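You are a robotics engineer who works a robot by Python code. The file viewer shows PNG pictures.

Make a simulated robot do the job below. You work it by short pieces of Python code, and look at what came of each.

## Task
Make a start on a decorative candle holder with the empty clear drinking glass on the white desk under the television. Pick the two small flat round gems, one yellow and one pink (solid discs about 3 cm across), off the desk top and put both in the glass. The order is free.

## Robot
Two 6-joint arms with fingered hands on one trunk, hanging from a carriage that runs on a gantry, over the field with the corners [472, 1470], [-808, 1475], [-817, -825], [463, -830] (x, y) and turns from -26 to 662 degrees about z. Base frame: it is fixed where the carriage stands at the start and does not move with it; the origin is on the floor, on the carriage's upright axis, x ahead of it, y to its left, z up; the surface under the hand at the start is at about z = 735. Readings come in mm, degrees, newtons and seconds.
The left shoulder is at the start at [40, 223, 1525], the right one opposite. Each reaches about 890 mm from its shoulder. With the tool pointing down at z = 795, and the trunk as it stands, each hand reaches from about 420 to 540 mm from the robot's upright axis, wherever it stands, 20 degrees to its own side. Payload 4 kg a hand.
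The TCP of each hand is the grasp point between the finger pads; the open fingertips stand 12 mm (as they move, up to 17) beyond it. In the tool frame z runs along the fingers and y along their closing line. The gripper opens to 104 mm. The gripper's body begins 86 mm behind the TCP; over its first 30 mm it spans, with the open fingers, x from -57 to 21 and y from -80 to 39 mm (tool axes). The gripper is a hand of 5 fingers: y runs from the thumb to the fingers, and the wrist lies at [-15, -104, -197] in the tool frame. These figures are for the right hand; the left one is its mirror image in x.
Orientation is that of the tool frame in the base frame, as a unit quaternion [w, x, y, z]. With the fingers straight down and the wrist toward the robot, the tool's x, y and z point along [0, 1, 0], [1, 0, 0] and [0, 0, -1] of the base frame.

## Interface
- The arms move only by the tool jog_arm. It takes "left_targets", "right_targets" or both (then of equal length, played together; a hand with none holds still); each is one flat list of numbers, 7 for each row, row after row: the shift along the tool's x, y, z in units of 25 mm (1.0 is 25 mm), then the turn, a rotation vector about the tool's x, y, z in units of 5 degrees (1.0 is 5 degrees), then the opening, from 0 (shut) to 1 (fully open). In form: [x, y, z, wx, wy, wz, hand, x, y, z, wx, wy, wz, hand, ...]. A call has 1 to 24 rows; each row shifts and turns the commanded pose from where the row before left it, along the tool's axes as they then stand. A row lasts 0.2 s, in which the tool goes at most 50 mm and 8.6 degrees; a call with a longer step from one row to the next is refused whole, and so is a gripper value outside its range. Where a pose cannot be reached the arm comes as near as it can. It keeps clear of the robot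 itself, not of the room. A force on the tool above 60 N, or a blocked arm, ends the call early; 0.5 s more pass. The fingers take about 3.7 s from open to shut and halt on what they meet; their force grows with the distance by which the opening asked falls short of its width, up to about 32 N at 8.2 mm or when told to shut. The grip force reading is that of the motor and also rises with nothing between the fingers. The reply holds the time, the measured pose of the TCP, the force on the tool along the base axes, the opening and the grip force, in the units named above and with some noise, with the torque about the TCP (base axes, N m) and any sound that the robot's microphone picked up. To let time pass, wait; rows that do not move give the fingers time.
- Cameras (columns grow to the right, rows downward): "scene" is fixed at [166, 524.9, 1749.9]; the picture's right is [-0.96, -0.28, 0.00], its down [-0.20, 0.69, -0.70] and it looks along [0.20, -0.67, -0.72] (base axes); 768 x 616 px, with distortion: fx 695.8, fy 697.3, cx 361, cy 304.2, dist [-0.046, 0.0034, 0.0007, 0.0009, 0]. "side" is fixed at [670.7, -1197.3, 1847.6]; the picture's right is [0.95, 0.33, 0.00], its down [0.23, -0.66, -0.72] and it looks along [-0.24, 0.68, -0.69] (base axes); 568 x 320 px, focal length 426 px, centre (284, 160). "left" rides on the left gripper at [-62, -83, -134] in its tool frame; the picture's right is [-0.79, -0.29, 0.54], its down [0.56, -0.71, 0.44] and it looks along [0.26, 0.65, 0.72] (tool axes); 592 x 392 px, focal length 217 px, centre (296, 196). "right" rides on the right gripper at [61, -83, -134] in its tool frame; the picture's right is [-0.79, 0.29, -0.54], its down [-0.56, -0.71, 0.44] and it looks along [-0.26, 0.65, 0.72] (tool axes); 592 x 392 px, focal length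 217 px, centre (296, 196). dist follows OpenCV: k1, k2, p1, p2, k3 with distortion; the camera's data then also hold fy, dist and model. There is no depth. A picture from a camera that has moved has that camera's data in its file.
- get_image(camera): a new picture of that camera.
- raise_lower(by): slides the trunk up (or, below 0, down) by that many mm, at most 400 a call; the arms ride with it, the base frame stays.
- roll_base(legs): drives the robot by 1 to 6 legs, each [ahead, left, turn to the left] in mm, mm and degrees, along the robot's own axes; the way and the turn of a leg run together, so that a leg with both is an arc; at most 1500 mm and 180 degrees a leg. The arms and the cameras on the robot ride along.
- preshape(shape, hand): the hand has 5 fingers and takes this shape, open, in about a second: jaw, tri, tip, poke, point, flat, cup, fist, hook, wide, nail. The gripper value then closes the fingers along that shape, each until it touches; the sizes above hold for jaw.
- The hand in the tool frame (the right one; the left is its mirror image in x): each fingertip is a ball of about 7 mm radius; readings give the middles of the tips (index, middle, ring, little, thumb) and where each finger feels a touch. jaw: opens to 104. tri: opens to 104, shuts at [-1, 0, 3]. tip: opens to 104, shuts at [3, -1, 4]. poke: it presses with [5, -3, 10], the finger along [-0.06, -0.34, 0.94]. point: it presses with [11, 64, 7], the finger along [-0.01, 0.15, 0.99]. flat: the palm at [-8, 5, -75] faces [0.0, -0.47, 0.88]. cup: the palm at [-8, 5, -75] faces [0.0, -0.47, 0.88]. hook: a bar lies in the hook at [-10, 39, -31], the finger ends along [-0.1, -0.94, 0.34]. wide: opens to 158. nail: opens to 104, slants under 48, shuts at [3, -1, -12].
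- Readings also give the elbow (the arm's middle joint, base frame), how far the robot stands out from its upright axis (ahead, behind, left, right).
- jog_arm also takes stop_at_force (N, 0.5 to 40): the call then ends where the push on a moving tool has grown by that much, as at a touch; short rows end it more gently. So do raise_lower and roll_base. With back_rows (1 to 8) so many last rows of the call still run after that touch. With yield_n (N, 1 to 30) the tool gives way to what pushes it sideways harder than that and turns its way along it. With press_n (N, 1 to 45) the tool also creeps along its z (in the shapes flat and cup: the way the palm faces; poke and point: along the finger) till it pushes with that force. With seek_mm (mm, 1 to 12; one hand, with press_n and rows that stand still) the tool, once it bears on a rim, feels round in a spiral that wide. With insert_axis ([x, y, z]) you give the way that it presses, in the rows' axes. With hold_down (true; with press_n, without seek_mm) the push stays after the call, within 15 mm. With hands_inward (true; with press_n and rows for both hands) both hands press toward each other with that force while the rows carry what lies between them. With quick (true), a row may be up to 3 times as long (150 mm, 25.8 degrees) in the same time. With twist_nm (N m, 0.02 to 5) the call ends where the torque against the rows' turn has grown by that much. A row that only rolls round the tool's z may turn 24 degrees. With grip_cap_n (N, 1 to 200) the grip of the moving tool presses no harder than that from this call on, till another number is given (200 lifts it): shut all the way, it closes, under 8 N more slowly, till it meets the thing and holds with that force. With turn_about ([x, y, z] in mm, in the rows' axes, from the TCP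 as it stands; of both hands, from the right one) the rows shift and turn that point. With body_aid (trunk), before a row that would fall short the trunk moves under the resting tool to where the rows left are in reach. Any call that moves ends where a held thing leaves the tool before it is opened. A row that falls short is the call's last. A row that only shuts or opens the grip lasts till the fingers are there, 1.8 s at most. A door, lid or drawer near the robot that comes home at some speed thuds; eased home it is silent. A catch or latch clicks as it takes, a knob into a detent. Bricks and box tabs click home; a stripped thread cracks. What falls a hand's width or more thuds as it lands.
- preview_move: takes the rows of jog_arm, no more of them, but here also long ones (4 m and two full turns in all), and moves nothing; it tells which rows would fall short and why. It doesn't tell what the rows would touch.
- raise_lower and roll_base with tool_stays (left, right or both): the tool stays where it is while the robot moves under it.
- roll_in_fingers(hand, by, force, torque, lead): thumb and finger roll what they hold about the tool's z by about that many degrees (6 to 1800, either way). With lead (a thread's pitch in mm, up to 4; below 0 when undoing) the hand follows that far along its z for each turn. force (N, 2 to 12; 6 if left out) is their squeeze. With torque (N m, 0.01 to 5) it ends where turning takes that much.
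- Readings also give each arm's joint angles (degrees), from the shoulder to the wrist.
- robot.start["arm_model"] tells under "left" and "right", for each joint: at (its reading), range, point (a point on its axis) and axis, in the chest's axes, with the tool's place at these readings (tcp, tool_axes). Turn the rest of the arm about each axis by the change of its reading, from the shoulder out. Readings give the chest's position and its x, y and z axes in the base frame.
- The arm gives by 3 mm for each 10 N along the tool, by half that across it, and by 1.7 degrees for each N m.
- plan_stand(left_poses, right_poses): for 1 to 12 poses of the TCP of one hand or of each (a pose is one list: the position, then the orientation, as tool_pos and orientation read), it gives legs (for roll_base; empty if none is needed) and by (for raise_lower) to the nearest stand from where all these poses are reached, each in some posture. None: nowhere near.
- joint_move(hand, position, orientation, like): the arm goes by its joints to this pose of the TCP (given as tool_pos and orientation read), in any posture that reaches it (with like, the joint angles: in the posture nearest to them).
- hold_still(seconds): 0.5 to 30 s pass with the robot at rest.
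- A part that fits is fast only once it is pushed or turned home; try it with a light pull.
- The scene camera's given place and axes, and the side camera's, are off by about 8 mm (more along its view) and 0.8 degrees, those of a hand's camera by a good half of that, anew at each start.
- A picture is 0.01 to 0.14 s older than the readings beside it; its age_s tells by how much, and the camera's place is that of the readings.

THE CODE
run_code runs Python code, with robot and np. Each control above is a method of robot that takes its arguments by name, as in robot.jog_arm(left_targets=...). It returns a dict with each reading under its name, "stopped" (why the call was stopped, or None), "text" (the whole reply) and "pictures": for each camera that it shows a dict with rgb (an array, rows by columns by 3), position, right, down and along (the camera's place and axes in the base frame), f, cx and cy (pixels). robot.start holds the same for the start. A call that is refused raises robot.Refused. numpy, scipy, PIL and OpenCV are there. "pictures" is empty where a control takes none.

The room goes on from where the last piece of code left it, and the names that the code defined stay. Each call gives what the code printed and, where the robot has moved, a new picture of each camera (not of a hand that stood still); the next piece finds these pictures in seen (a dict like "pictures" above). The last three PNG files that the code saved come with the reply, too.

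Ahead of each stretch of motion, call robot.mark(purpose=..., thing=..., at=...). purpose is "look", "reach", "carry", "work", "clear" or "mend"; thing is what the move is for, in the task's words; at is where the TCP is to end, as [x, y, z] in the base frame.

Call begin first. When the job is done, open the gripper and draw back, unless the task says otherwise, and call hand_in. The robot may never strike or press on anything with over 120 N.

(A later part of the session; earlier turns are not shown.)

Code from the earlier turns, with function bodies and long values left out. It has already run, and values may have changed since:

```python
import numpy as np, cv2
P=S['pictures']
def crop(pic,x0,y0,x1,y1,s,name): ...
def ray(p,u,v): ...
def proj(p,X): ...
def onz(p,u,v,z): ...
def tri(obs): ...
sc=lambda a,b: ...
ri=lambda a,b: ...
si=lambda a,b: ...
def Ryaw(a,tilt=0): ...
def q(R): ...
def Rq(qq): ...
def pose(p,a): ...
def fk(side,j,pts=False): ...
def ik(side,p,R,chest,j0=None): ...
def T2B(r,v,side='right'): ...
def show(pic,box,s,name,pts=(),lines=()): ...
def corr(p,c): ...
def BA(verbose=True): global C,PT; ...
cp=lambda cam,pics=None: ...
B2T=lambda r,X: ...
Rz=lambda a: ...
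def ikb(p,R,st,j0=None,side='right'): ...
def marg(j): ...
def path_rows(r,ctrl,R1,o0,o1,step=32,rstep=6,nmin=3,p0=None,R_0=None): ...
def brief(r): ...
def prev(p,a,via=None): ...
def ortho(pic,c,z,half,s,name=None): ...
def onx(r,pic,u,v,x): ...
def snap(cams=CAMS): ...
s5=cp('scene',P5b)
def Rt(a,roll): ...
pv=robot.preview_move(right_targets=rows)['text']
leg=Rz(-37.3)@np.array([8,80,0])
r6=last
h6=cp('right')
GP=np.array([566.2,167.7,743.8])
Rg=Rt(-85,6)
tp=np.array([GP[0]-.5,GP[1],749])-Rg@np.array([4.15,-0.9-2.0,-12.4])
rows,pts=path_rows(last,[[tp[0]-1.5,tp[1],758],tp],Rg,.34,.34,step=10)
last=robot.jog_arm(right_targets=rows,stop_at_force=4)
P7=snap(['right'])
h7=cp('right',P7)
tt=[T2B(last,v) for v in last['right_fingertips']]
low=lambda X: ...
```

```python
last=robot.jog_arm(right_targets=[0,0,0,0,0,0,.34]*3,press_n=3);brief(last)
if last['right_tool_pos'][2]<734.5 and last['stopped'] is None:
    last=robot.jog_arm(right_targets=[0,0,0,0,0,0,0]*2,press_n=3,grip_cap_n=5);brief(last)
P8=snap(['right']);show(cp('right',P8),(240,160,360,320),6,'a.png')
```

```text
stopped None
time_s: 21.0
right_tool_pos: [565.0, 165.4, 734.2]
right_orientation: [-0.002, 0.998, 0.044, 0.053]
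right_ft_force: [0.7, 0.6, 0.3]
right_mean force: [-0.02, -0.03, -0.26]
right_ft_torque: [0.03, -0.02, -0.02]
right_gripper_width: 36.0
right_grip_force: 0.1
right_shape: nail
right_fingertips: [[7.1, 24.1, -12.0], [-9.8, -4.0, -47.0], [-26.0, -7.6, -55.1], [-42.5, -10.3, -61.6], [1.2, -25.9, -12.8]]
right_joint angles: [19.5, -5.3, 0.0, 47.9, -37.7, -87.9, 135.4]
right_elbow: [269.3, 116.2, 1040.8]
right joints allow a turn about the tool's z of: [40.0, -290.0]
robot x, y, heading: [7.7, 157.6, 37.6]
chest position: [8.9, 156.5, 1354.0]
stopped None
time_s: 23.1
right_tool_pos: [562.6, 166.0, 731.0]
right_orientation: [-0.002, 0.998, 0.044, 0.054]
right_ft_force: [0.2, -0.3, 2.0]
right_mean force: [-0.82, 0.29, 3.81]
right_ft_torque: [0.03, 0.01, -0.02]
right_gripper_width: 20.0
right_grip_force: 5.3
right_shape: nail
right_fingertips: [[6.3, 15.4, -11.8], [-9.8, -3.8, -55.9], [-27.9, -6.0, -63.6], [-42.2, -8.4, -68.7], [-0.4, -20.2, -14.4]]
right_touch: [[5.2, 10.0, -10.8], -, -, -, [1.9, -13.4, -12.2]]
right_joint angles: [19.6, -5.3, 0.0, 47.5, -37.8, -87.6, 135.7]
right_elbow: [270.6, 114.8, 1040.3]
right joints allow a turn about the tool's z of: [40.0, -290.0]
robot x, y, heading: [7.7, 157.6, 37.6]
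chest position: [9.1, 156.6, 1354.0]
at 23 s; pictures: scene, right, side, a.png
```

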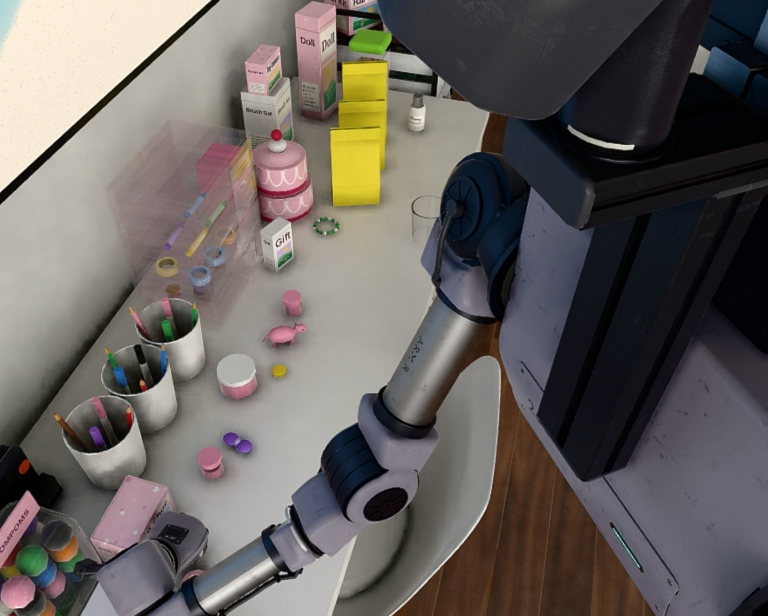

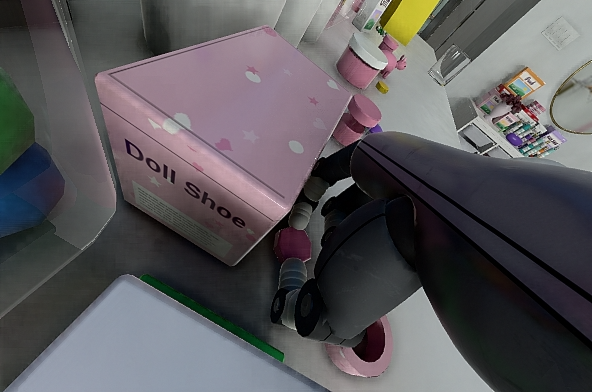

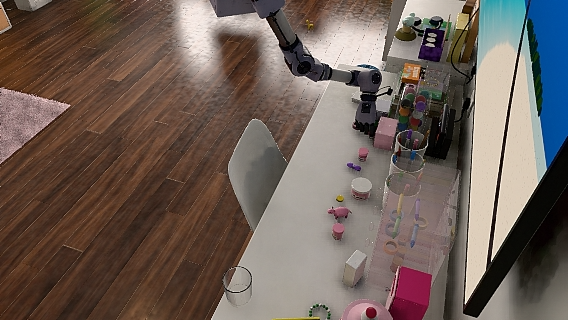

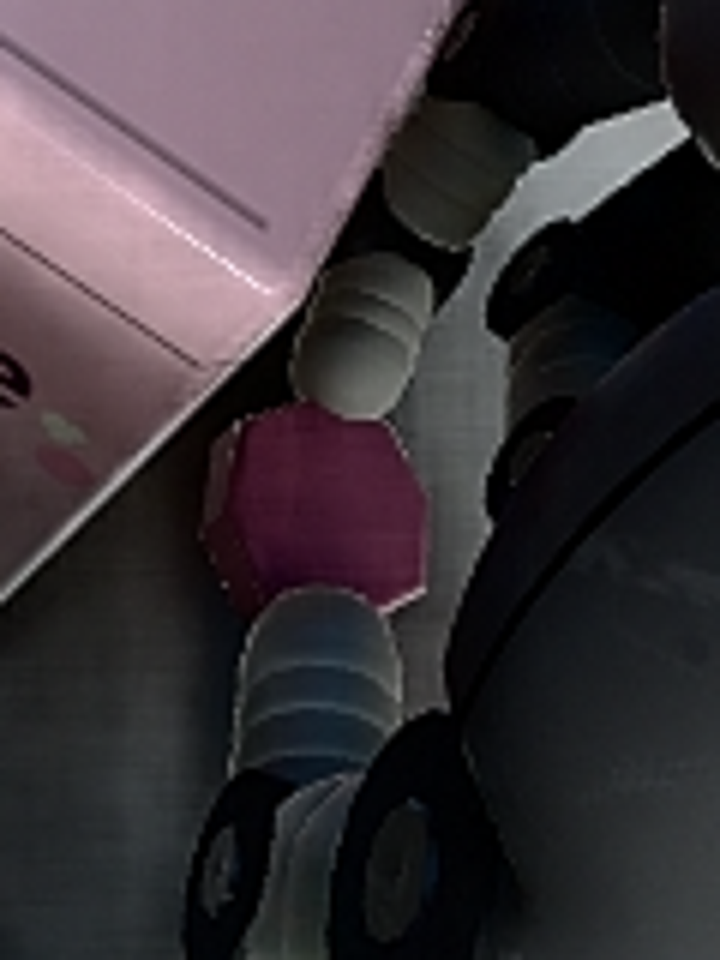

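```python
robot.mark(purpose='carry',thing='pink gem',at=[354,-666,815])
R=Rq(last['right_orientation']);d=R.T@np.array([-.6,0,8])/25
last=robot.jog_arm(right_targets=[float(x) for x in list(d)+[0,0,0,0]]*6);brief(last)
P8=snap(['right']);show(cp('right',P8),(240,160,360,320),6,'a.png')
```

```text
stopped None
time_s: 24.7
right_tool_pos: [560.2, 166.5, 779.0]
right_orientation: [-0.003, 0.998, 0.043, 0.052]
right_ft_force: [-0.5, -0.6, 0.1]
right_ft_torque: [0.03, -0.02, 0.0]
right_gripper_width: 19.6
right_grip_force: 4.6
right_shape: nail
right_fingertips: [[6.3, 15.4, -11.8], [-9.8, -3.8, -55.9], [-27.9, -6.0, -63.6], [-42.2, -8.4, -68.7], [-0.4, -20.2, -14.4]]
right_touch: [[4.9, 9.6, -10.3], -, -, -, [2.0, -14.2, -11.1]]
right_joint angles: [16.1, -6.2, 0.0, 61.5, -38.9, -96.1, 129.2]
right_elbow: [252.2, 105.4, 1033.7]
right joints allow a turn about the tool's z of: [50.0, -290.0]
robot x, y, heading: [7.6, 157.6, 37.6]
chest position: [9.0, 156.6, 1354.0]
at 25 s; pictures: scene, right, side, a.png
```

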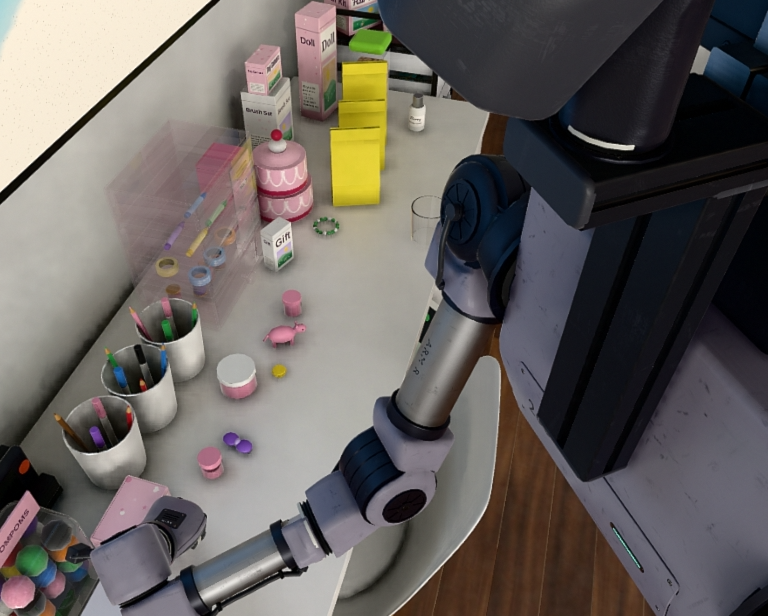

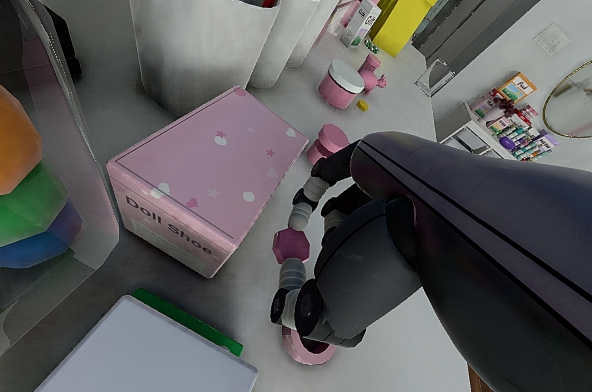

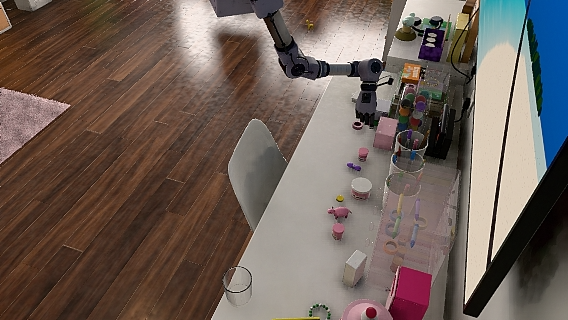

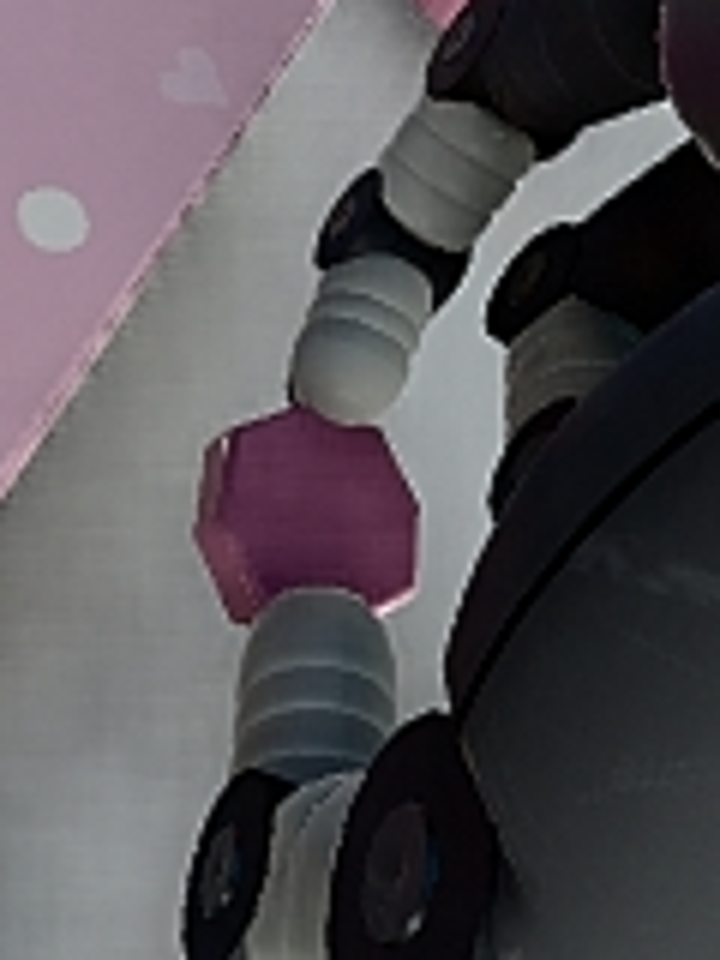

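```python
rows,pts=path_rows(last,[[548,160,808],[532,130,815]],Ryaw(-60),0,0,step=14,rstep=5)
pv=robot.preview_move(right_targets=rows)['text'];print(pv)
assert pv.startswith('every row')
last=robot.jog_arm(right_targets=rows);print(last['stopped'],last['right_tool_pos'],last['right_gripper_width'],last.get('right_touch'))
assert last['stopped'] is None and last['right_gripper_width']>18
leg=Rz(-28)@np.array([-5,-85,0])
last=robot.roll_base(legs=[[float(leg[0]),float(leg[1]),-37]]);brief(last)
P9=snap(['right']);show(cp('right',P9),(240,160,360,320),6,'a.png')
```

```text
every row is in reach
right fingertips at the last pose, as now bent (base frame): [[546.0, 119.0, 827.0], [522.0, 127.0, 871.0], [506.0, 120.0, 879.0], [492.0, 116.0, 884.0], [522.0, 146.0, 829.0]]
None [531.8, 128.5, 815.6] 18.7 [[5.3, 8.8, -9.0], None, None, None, [1.4, -14.8, -9.9]]
stopped None
time_s: 28.9
right_tool_pos: [391.5, -263.1, 815.9]
right_orientation: [0.0, 0.998, -0.063, 0.0]
right_ft_force: [0.2, -0.9, -0.1]
right_ft_torque: [0.01, 0.01, 0.03]
right_gripper_width: 19.4
right_grip_force: 5.3
right_shape: nail
right_fingertips: [[7.2, 14.7, -11.5], [-9.9, -2.5, -56.4], [-26.9, -5.3, -63.9], [-42.9, -8.3, -69.0], [1.2, -19.9, -12.6]]
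right_touch: [[5.6, 10.0, -10.1], -, -, -, [1.3, -15.1, -10.5]]
right_joint angles: [3.0, -5.7, 0.0, 85.2, -42.4, -93.4, 97.3]
right_elbow: [79.2, -115.4, 1012.8]
robot x, y, heading: [-4.7, 75.5, 0.0]
chest position: [-9.8, 75.3, 1354.3]
at 29 s; pictures: scene, right, left, side, a.png
```

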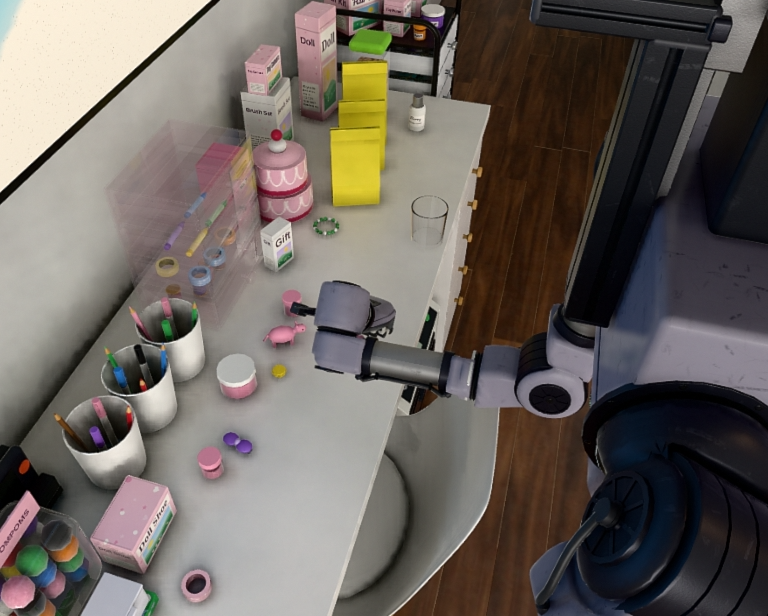

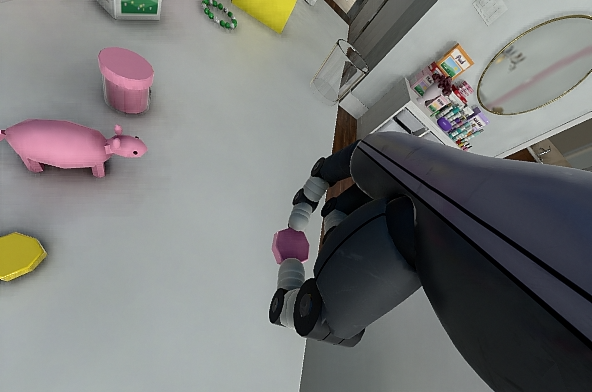

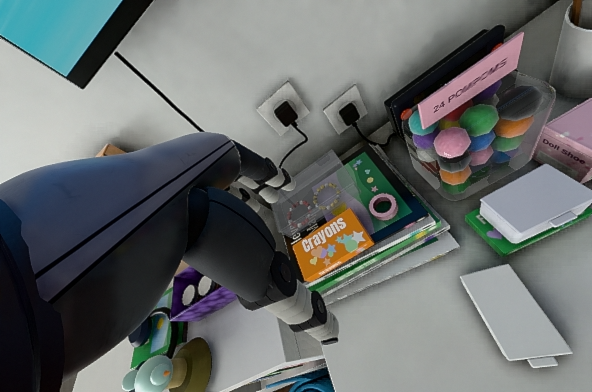

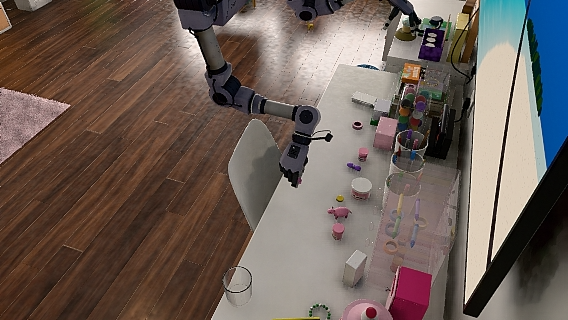

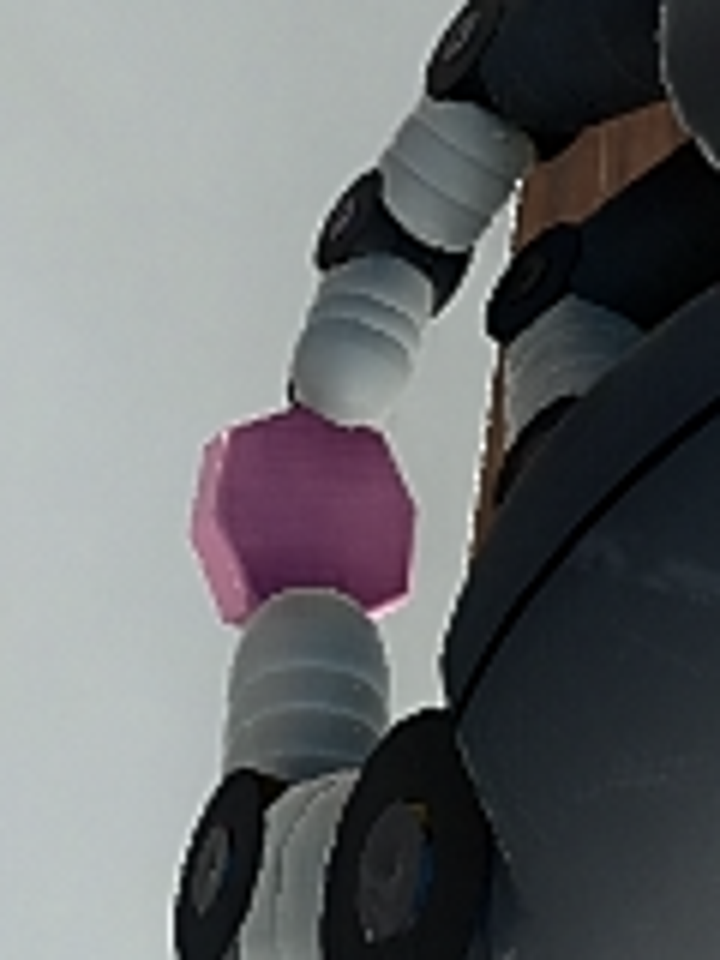

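```python
r9=last
def circ(c,r,n=48): return [np.array([c[0]+r*np.cos(a),c[1]+r*np.sin(a),c[2]]) for a in np.linspace(0,2*np.pi,n+1)]
h9=cp('right',P9)
show(h9,(295,25,385,115),10,'a.png',[],[circ(PT['rim'],39.5),circ(PT['gbot'],35)])
show(cp('side'),(200,245,290,320),10,'b.png',[],[circ(PT['rim'],39.5),circ(PT['gbot'],35)])
ortho(h9,PT['yellow'],744,40,10,'c.png');
```

```text
at 29 s; pictures: a.png, b.png, c.png
```

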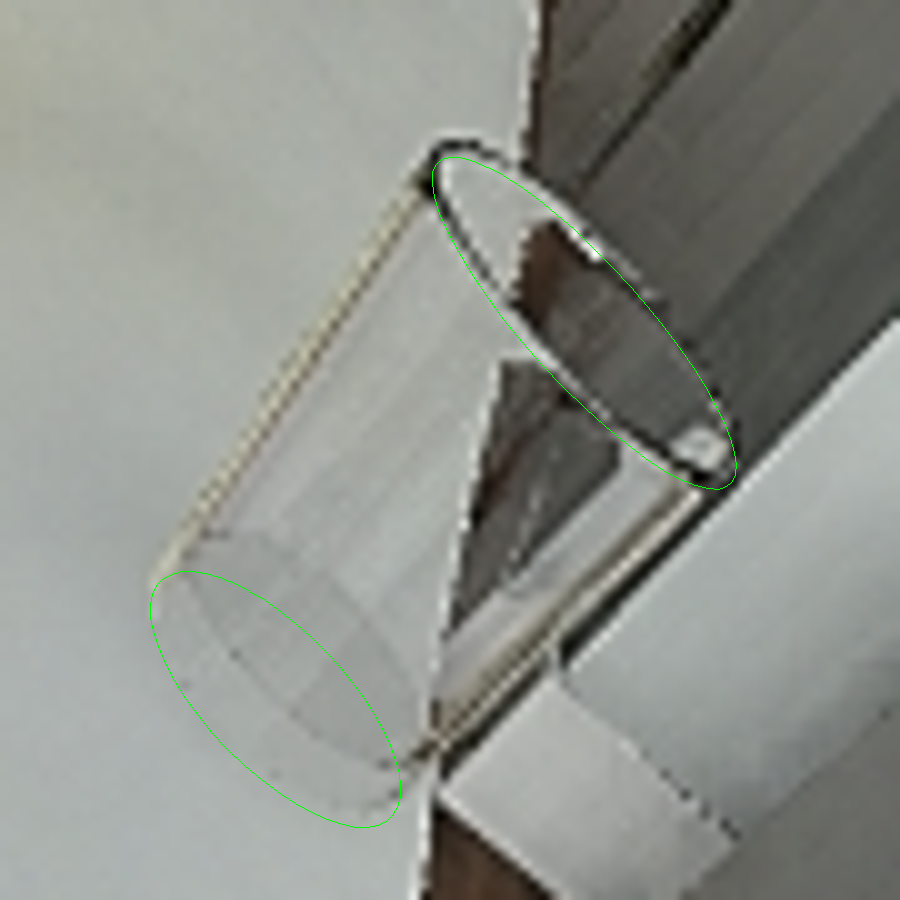

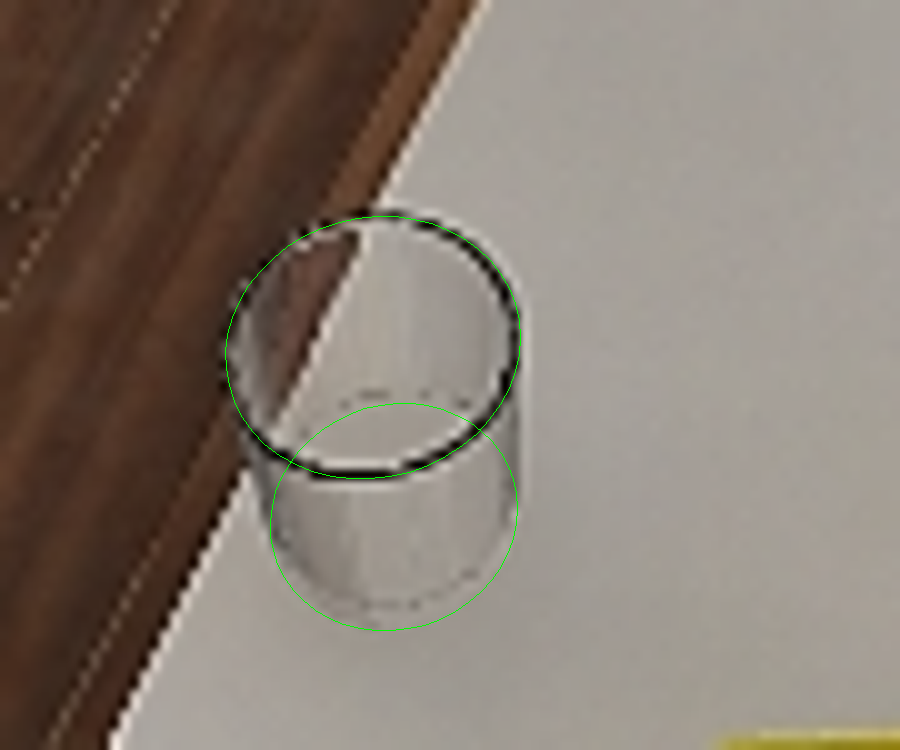

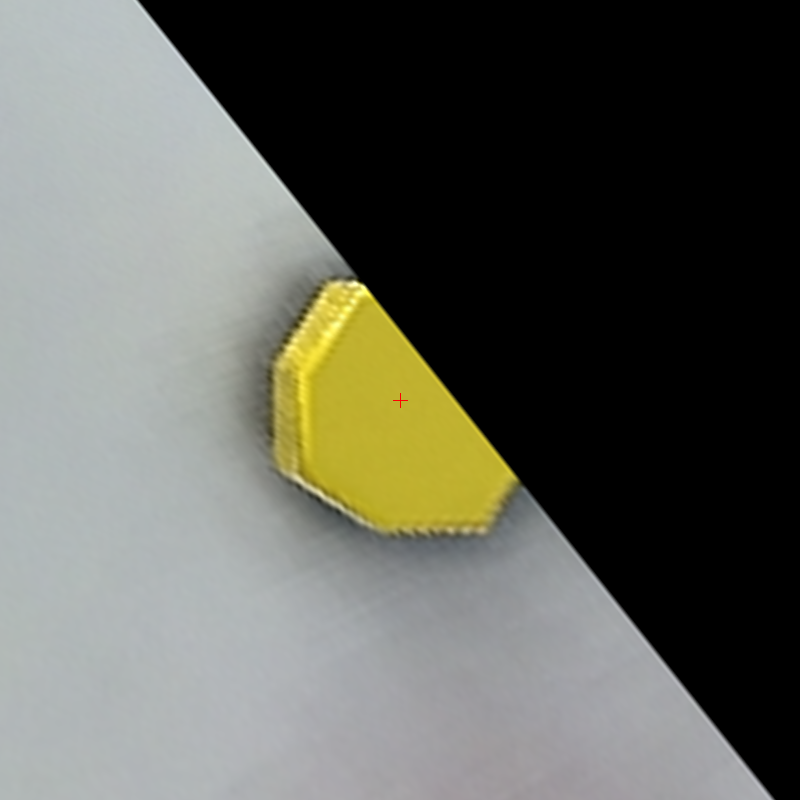

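```python
GL=np.array([355,-666.3,828.5]);Rd=Ryaw(-75)
tg=GL-Rd@np.array([3.5,-3.5,0])
robot.mark(purpose='carry',thing='pink gem',at=[float(tg[0]),float(tg[1]),825])
rows,pts=path_rows(last,[[385,-500,860],[tg[0],tg[1],868],[tg[0],tg[1],838]],Rd,0,0,step=34)
print(pts)
pv=robot.preview_move(right_targets=rows)['text'];print(pv)
assert pv.startswith('every row')
last=robot.jog_arm(right_targets=rows);brief(last)
P10=snap()
show(cp('right',P10),(200,150,380,350),5,'a.png',[],[circ(GL,39.5)])
show(cp('side',P10),(190,220,290,320),9,'b.png',[],[circ(GL,39.5)])
```

```text
[[ 391.3 -271.1  817.4]
 [ 390.8 -286.2  820.2]
 [ 390.1 -308.3  824.2]
 [ 389.1 -337.5  829.4]
 [ 387.8 -367.5  834.7]
 [ 386.4 -397.5  839.7]
 [ 384.8 -427.5  844.6]
 [ 382.9 -457.6  849.3]
 [ 380.6 -487.6  853.7]
 [ 377.9 -517.7  857.6]
 [ 374.5 -547.8  861.1]
 [ 370.1 -577.8  863.6]
 [ 364.5 -607.8  864.5]
 [ 359.  -636.8  862.3]
 [ 354.9 -657.9  856.1]
 [ 352.9 -668.8  845.9]
 [ 352.5 -670.6  838. ]]
every row is in reach
right fingertips at the last pose, as now bent (base frame): [[363.0, -681.0, 850.0], [342.0, -669.0, 895.0], [325.0, -671.0, 902.0], [309.0, -673.0, 907.0], [348.0, -650.0, 851.0]]
stopped None
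time_s: 32.8
right_tool_pos: [352.2, -668.9, 837.9]
right_orientation: [0.002, 0.991, 0.131, -0.001]
right_ft_force: [-0.8, 0.2, 0.7]
right_ft_torque: [-0.02, -0.03, 0.0]
right_gripper_width: 19.5
right_grip_force: 4.8
right_shape: nail
right_fingertips: [[7.2, 14.7, -11.5], [-9.9, -2.5, -56.4], [-26.9, -5.3, -63.9], [-42.9, -8.3, -69.0], [1.2, -19.9, -12.6]]
right_touch: [[5.0, 10.2, -8.5], -, -, -, [0.7, -16.2, -9.2]]
right_joint angles: [-1.0, 46.9, 0.0, 62.5, 13.0, -53.4, 72.7]
right_elbow: [59.9, -400.0, 1119.3]
right joints allow a turn about the tool's z of: [50.0, -40.0]
robot x, y, heading: [-4.8, 75.4, -0.1]
chest position: [-9.9, 75.4, 1354.3]
at 33 s; pictures: scene, right, side, a.png, b.png
```

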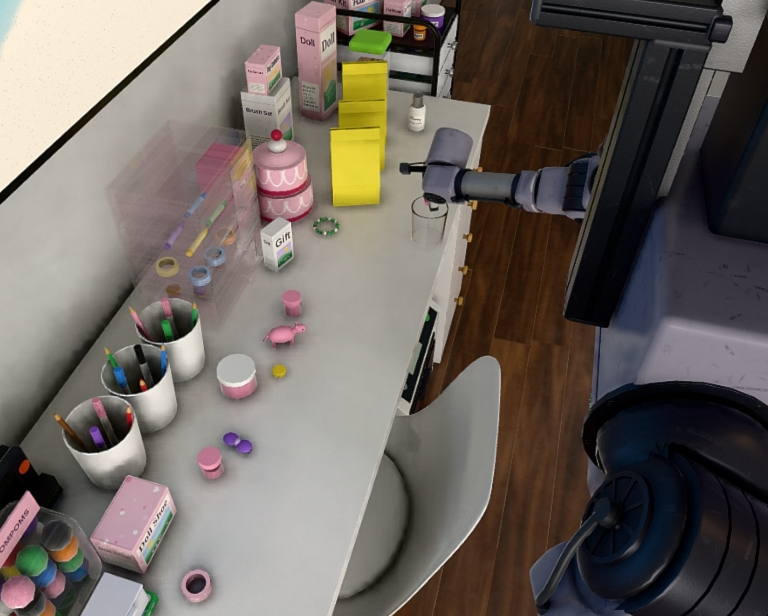

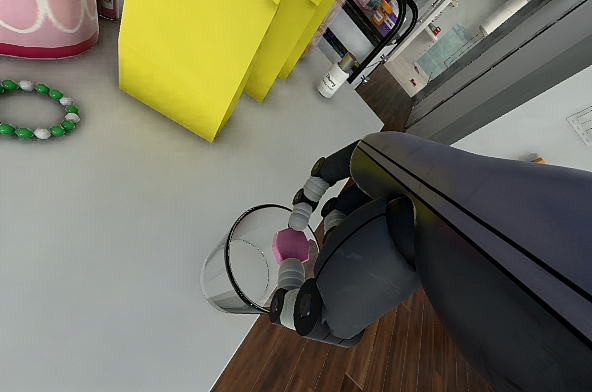

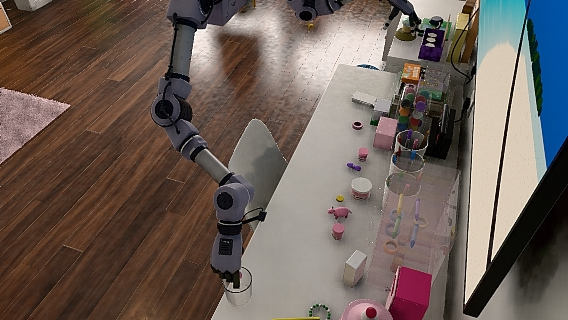

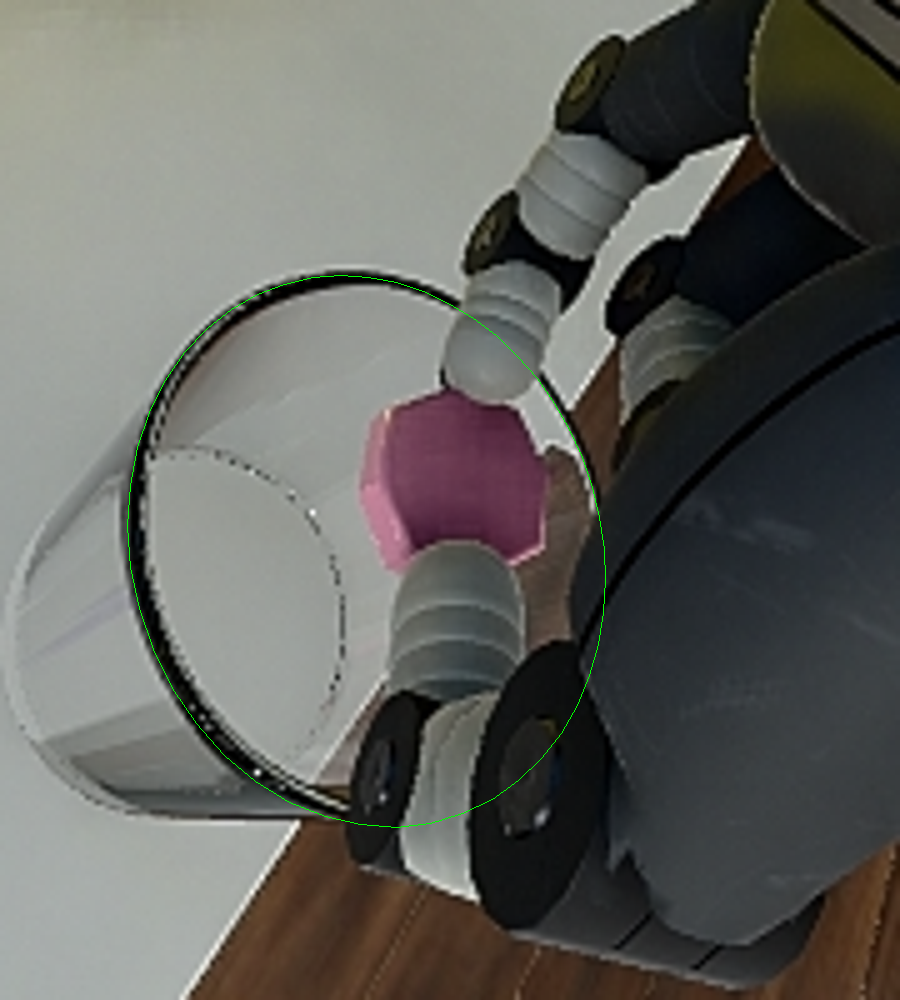

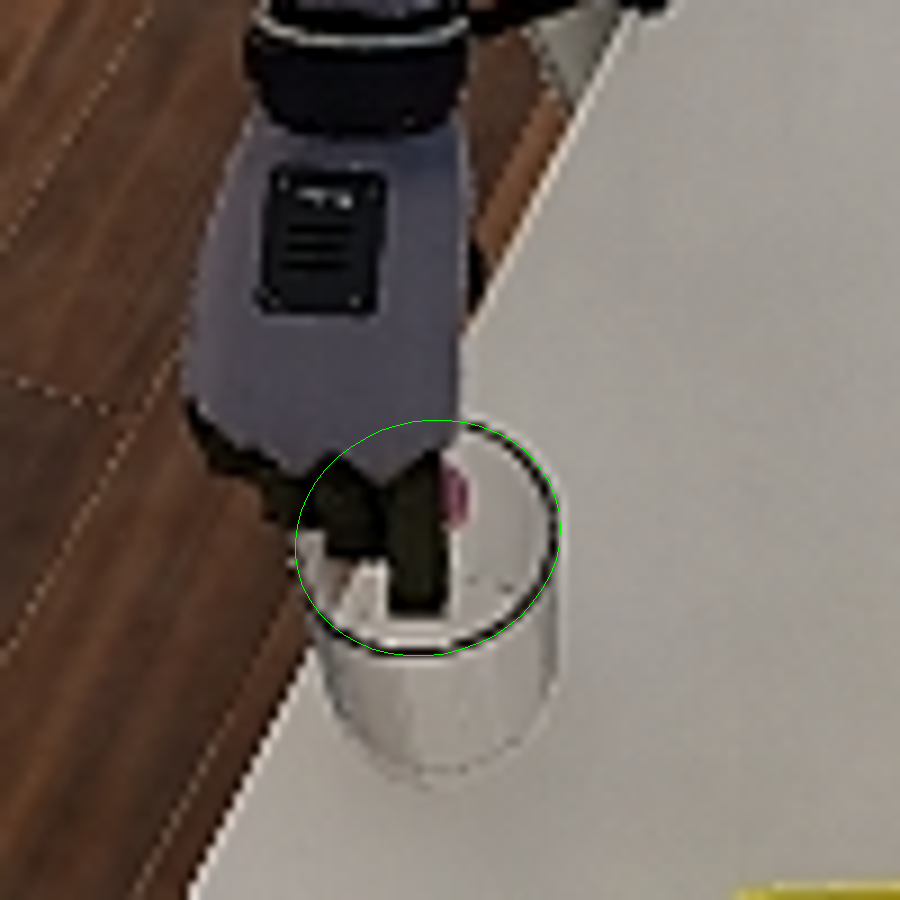

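```python
rows,pts=path_rows(last,[[352.3,-669.8,823.5]],Rd,0,0,step=8)
last=robot.jog_arm(right_targets=rows,stop_at_force=3);print(last['stopped'],last['right_tool_pos'],last['right_gripper_width'],last.get('right_touch'))
robot.mark(purpose='clear',thing='pink gem',at=[352,-670,824])
last=robot.jog_arm(right_targets=[0,0,0,0,0,0,.30]*2);brief(last)
P11=snap()
show(cp('right',P11),(170,150,380,350),5,'a.png')
show(cp('side',P11),(190,220,290,320),9,'b.png')
show(cp('scene',P11),(380,170,490,270),8,'c.png')
```

```text
None [352.3, -671.6, 824.1] 19.5 [[5.2, 10.5, -8.2], None, None, None, [2.0, -14.8, -11.6]]
stopped None
time_s: 35.8
right_tool_pos: [352.1, -671.5, 823.8]
right_orientation: [-0.003, 0.992, 0.13, -0.001]
right_ft_force: [-0.2, 0.4, -0.1]
right_mean force: [-0.01, 0.0, -0.05]
right_ft_torque: [0.0, 0.0, 0.02]
right_gripper_width: 31.7
right_grip_force: 0.0
right_shape: nail
right_fingertips: [[7.4, 22.2, -12.3], [-9.6, -3.9, -46.6], [-26.0, -6.5, -56.1], [-42.6, -10.2, -61.2], [0.3, -24.4, -11.6]]
right_joint angles: [1.4, 45.1, 0.0, 58.3, 12.0, -51.3, 70.9]
right_elbow: [68.2, -391.6, 1113.1]
right joints allow a turn about the tool's z of: [50.0, -40.0]
robot x, y, heading: [-4.8, 75.4, -0.1]
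chest position: [-9.9, 75.4, 1354.3]
at 36 s; pictures: scene, right, side, a.png, b.png, c.png
```

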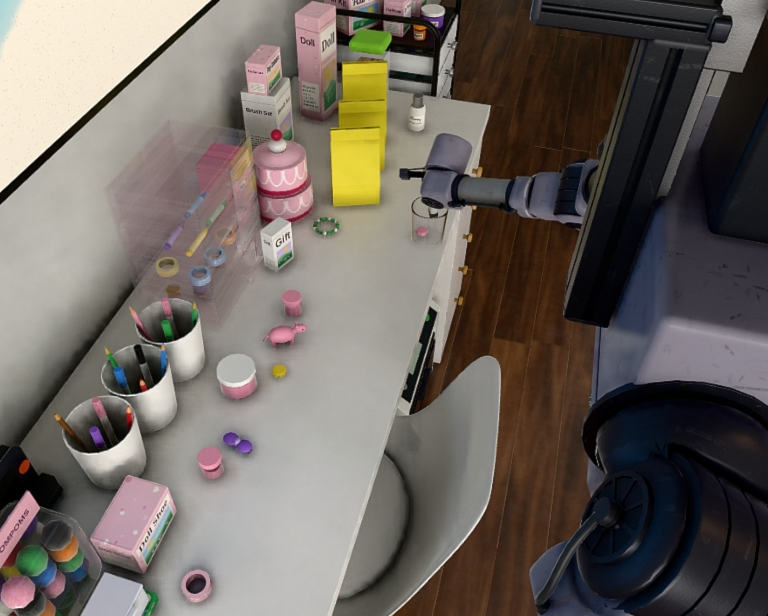

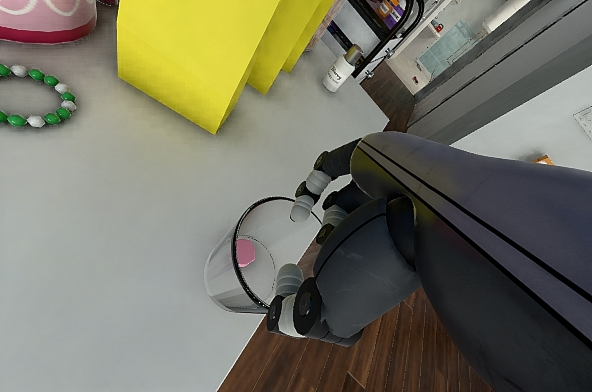

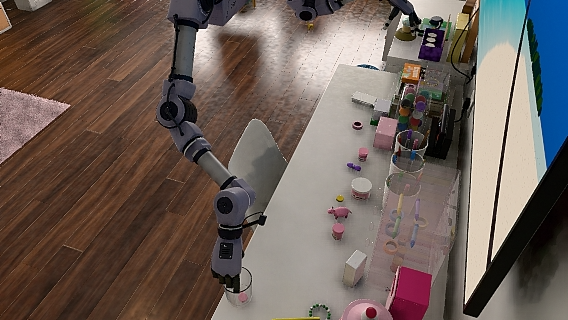

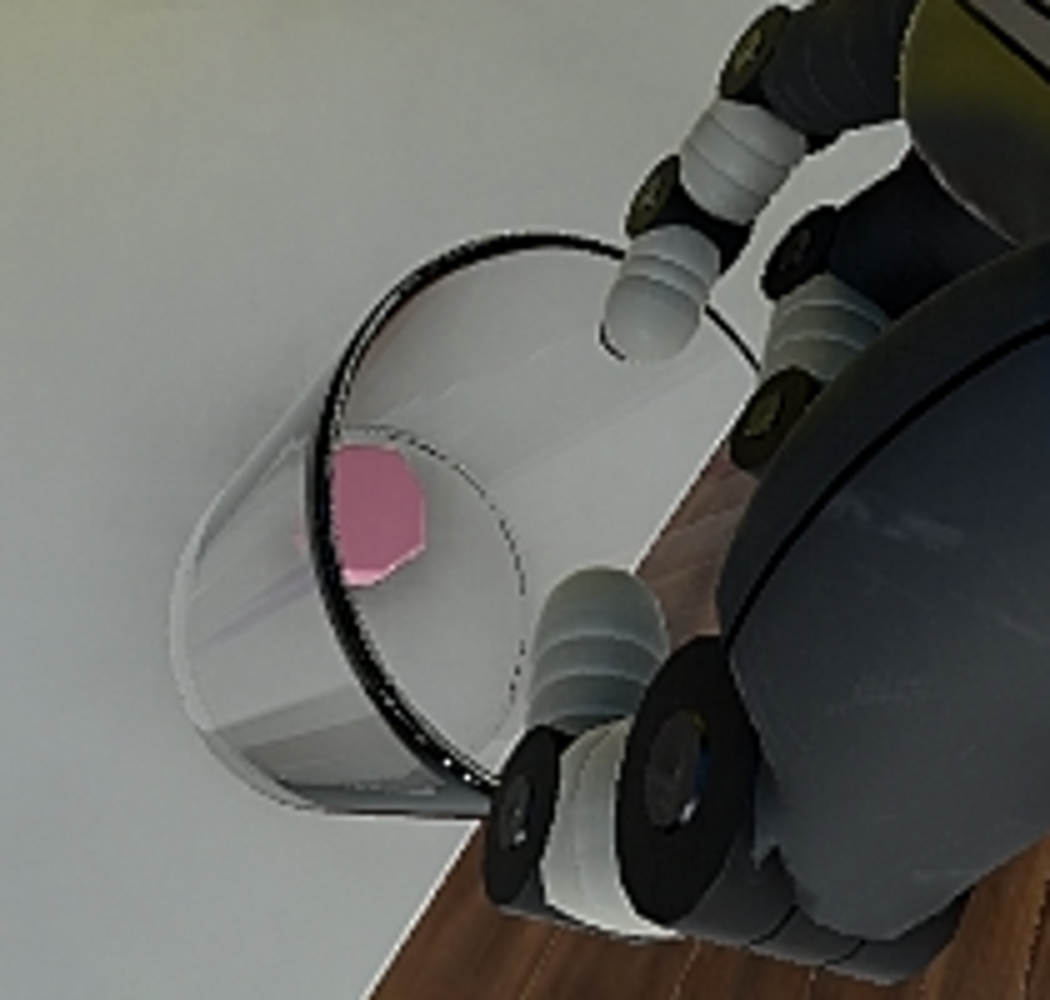

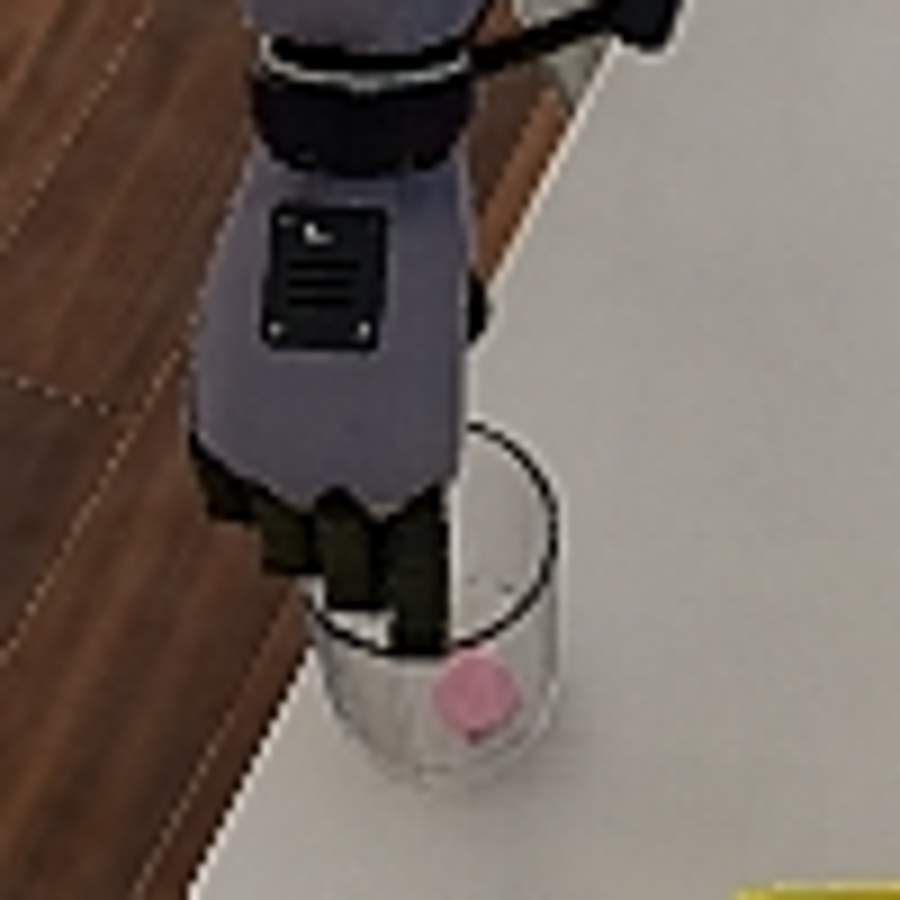

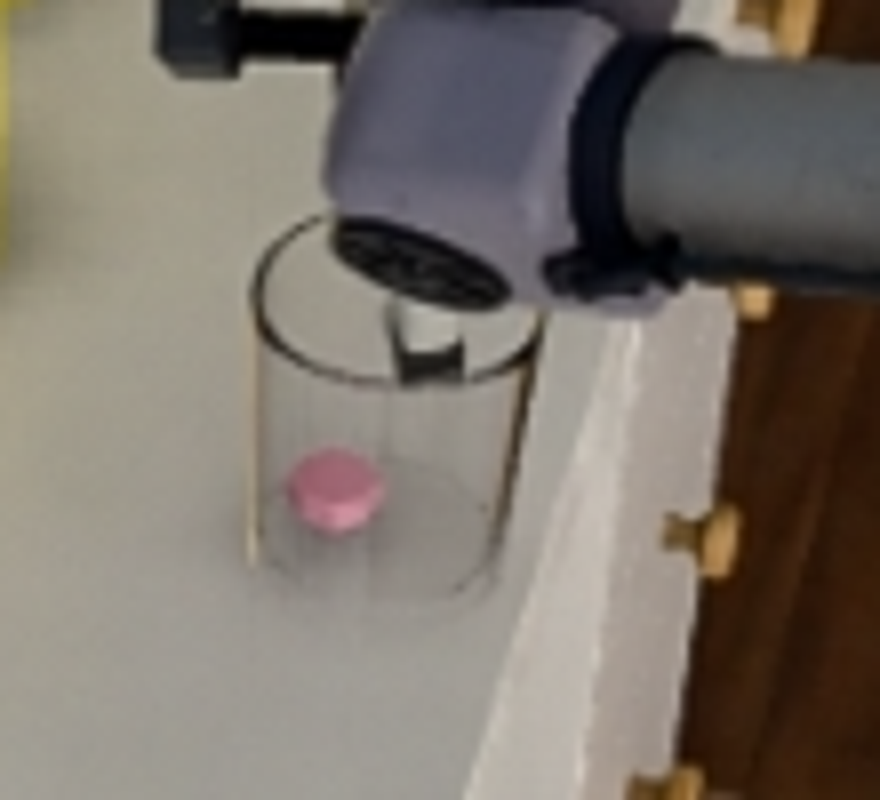

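```python
sn=cp('scene',P);sd=cp('side',P)
body=tri([(h9,58,142),(sn,150+528/4,270+257/4),(sd,200+568/4,90+487/4)]);print('body',body)
rear=tri([(h9,7,132),(sn,150+474/4,270+260/4)]);print('rear',rear)
head=tri([(h9,127,147),(sn,150+603/4,270+232/4)]);print('head',head)
print('legs',onz(h9,37,171,736),onz(h9,100,176,736),onz(sn,150+497/4,270+308/4,736))
print('body r',23/217*((body[0]-h9['position'])@h9['along']))
print('yellow now',onz(cp('scene'),255+478/20,350+390/20,744),onz(cp('side'),340,198,744))
GY=np.array([536.6,-216.8,744])
ax=(body[0]-rear[0]);L=np.linalg.norm(ax);ax/=L
pig=[(body[0]+ax*L*t,14.5*np.sqrt(1-t*t)) for t in np.linspace(-.8,.8,9)]+[(head[0],12)]
hand={'iPIP':([11,51,-40],9),'iMid':([10,47,-28],8),'iDIP':([9,41,-17],8),'mPIP':([-10,30,-33],9),'rPIP':([-30,24,-36],9),'lPIP':([-50,18,-46],9),'thIP':([0,-52,-23],10),'thMCP':([3,-50,-56],13)}
for ya in(-30,-36,-41,-46,-55,-70,-90,-99):
    R=Ryaw(ya);t=GY-R@np.array([4,-1,0]);t[2]=730
    o={}
    for k,(v,r_) in hand.items():
        X=t+R@np.array(v)
        o[k]=(round(min(np.linalg.norm(X-c)-rr-r_ for c,rr in pig)),round(np.linalg.norm((X-PT['jarlid'])[:2])-36-r_))
    print(ya,o)
show(cp('scene'),(205,310,315,410),8,'a.png',[GY])
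```

```text
body (array([ 557.9, -287.5,  760.9]), [2.8, 2.8, 0.4])
rear (array([ 579.2, -277. ,  763.3]), [1.4, 1.4])
head (array([ 521.9, -299.4,  776.8]), [1.7, 1.7])
legs [ 567.6 -272.5  736. ] [ 537.4 -288.7  736. ] [ 567.2 -272.   736. ]
body r 16.207964271272722
yellow now [ 535.9 -216.9  744. ] [ 535.4 -216.6  744. ]
-30 {'iPIP': (26, 25), 'iMid': (27, 26), 'iDIP': (31, 25), 'mPIP': (18, 41), 'rPIP': (10, 61), 'lPIP': (6, 81), 'thIP': (90, 62), 'thMCP': (85, 55)}
-36 {'iPIP': (21, 30), 'iMid': (23, 30), 'iDIP': (27, 29), 'mPIP': (17, 44), 'rPIP': (12, 63), 'lPIP': (7, 83), 'thIP': (93, 58), 'thMCP': (89, 51)}
-41 {'iPIP': (17, 35), 'iMid': (19, 34), 'iDIP': (24, 33), 'mPIP': (16, 46), 'rPIP': (14, 65), 'lPIP': (9, 85), 'thIP': (95, 55), 'thMCP': (92, 48)}
-46 {'iPIP': (13, 39), 'iMid': (15, 38), 'iDIP': (21, 36), 'mPIP': (16, 49), 'rPIP': (17, 67), 'lPIP': (12, 86), 'thIP': (96, 51), 'thMCP': (94, 45)}
-55 {'iPIP': (6, 46), 'iMid': (9, 45), 'iDIP': (17, 42), 'mPIP': (17, 53), 'rPIP': (22, 69), 'lPIP': (20, 87), 'thIP': (98, 45), 'thMCP': (96, 38)}
-70 {'iPIP': (0, 57), 'iMid': (4, 55), 'iDIP': (12, 51), 'mPIP': (20, 58), 'rPIP': (28, 72), 'lPIP': (34, 88), 'thIP': (100, 33), 'thMCP': (97, 27)}
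-90 {'iPIP': (2, 69), 'iMid': (5, 66), 'iDIP': (13, 62), 'mPIP': (29, 63), 'rPIP': (41, 73), 'lPIP': (54, 86), 'thIP': (99, 16), 'thMCP': (96, 10)}
-99 {'iPIP': (6, 73), 'iMid': (9, 70), 'iDIP': (16, 65), 'mPIP': (34, 64), 'rPIP': (47, 73), 'lPIP': (62, 84), 'thIP': (97, 8), 'thMCP': (94, 2)}
at 36 s; pictures: a.png
```

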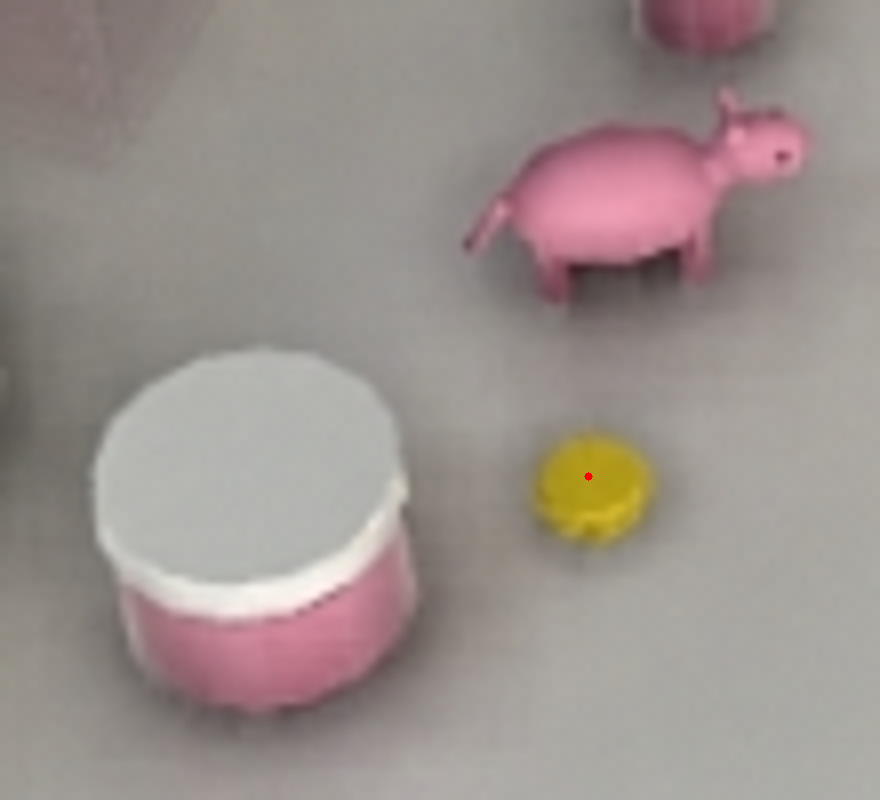

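```python
Rg=Ryaw(-46);tp=GY-Rg@np.array([4.2,-1,0])
robot.mark(purpose='reach',thing='yellow gem',at=[float(tp[0]),float(tp[1]),731])
rows,pts=path_rows(last,[[353,-670,865],[440,-450,870],[tp[0]-3,tp[1]-3,835],[tp[0],tp[1],772]],Rg,.30,.36,step=36)
print(pts)
pv=robot.preview_move(right_targets=rows)['text'];print(pv)
assert pv.startswith('every row')
last=robot.jog_arm(right_targets=rows);brief(last)
P12=snap(['right']);r12=last
ortho(cp('right',P12),GY,744,40,10,'a.png');
```

```text
[[ 352.7 -670.   831.8]
 [ 355.9 -662.2  843.8]
 [ 362.8 -645.   854.4]
 [ 372.7 -620.   861.8]
 [ 384.8 -589.6  866. ]
 [ 396.9 -559.   867.5]
 [ 409.  -528.4  867.8]
 [ 421.2 -497.8  867.3]
 [ 433.3 -467.2  866.1]
 [ 445.5 -436.7  864.1]
 [ 457.7 -406.2  861.4]
 [ 469.9 -375.8  858. ]
 [ 482.1 -345.5  853.8]
 [ 494.3 -315.3  848.6]
 [ 506.3 -285.8  840.5]
 [ 517.8 -257.7  827.9]
 [ 526.6 -236.9  811.5]
 [ 531.6 -225.5  794.2]
 [ 533.7 -221.3  780.2]
 [ 534.3 -220.4  772. ]]
every row is in reach
right fingertips at the last pose, as now bent (base frame): [[556.0, -229.0, 783.0], [524.0, -223.0, 818.0], [511.0, -232.0, 827.0], [497.0, -240.0, 833.0], [518.0, -201.0, 784.0]]
stopped None
time_s: 40.3
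right_tool_pos: [534.6, -217.8, 772.2]
right_orientation: [0.003, 0.927, 0.376, 0.001]
right_ft_force: [0.2, 0.3, 0.4]
right_ft_torque: [0.0, 0.03, 0.0]
right_gripper_width: 35.6
right_grip_force: 0.0
right_shape: nail
right_fingertips: [[7.8, 24.2, -11.1], [-9.6, -3.9, -46.6], [-26.0, -6.5, -56.1], [-42.6, -10.2, -61.2], [0.3, -26.4, -13.9]]
right_joint angles: [14.3, -4.9, 0.0, 63.1, -38.2, -55.7, 62.2]
right_elbow: [148.0, -117.9, 1031.6]
right joints allow a turn about the tool's z of: [60.0, -130.0]
robot x, y, heading: [-4.8, 75.4, -0.1]
chest position: [-9.7, 75.4, 1354.3]
at 40 s; pictures: scene, right, side, a.png
```

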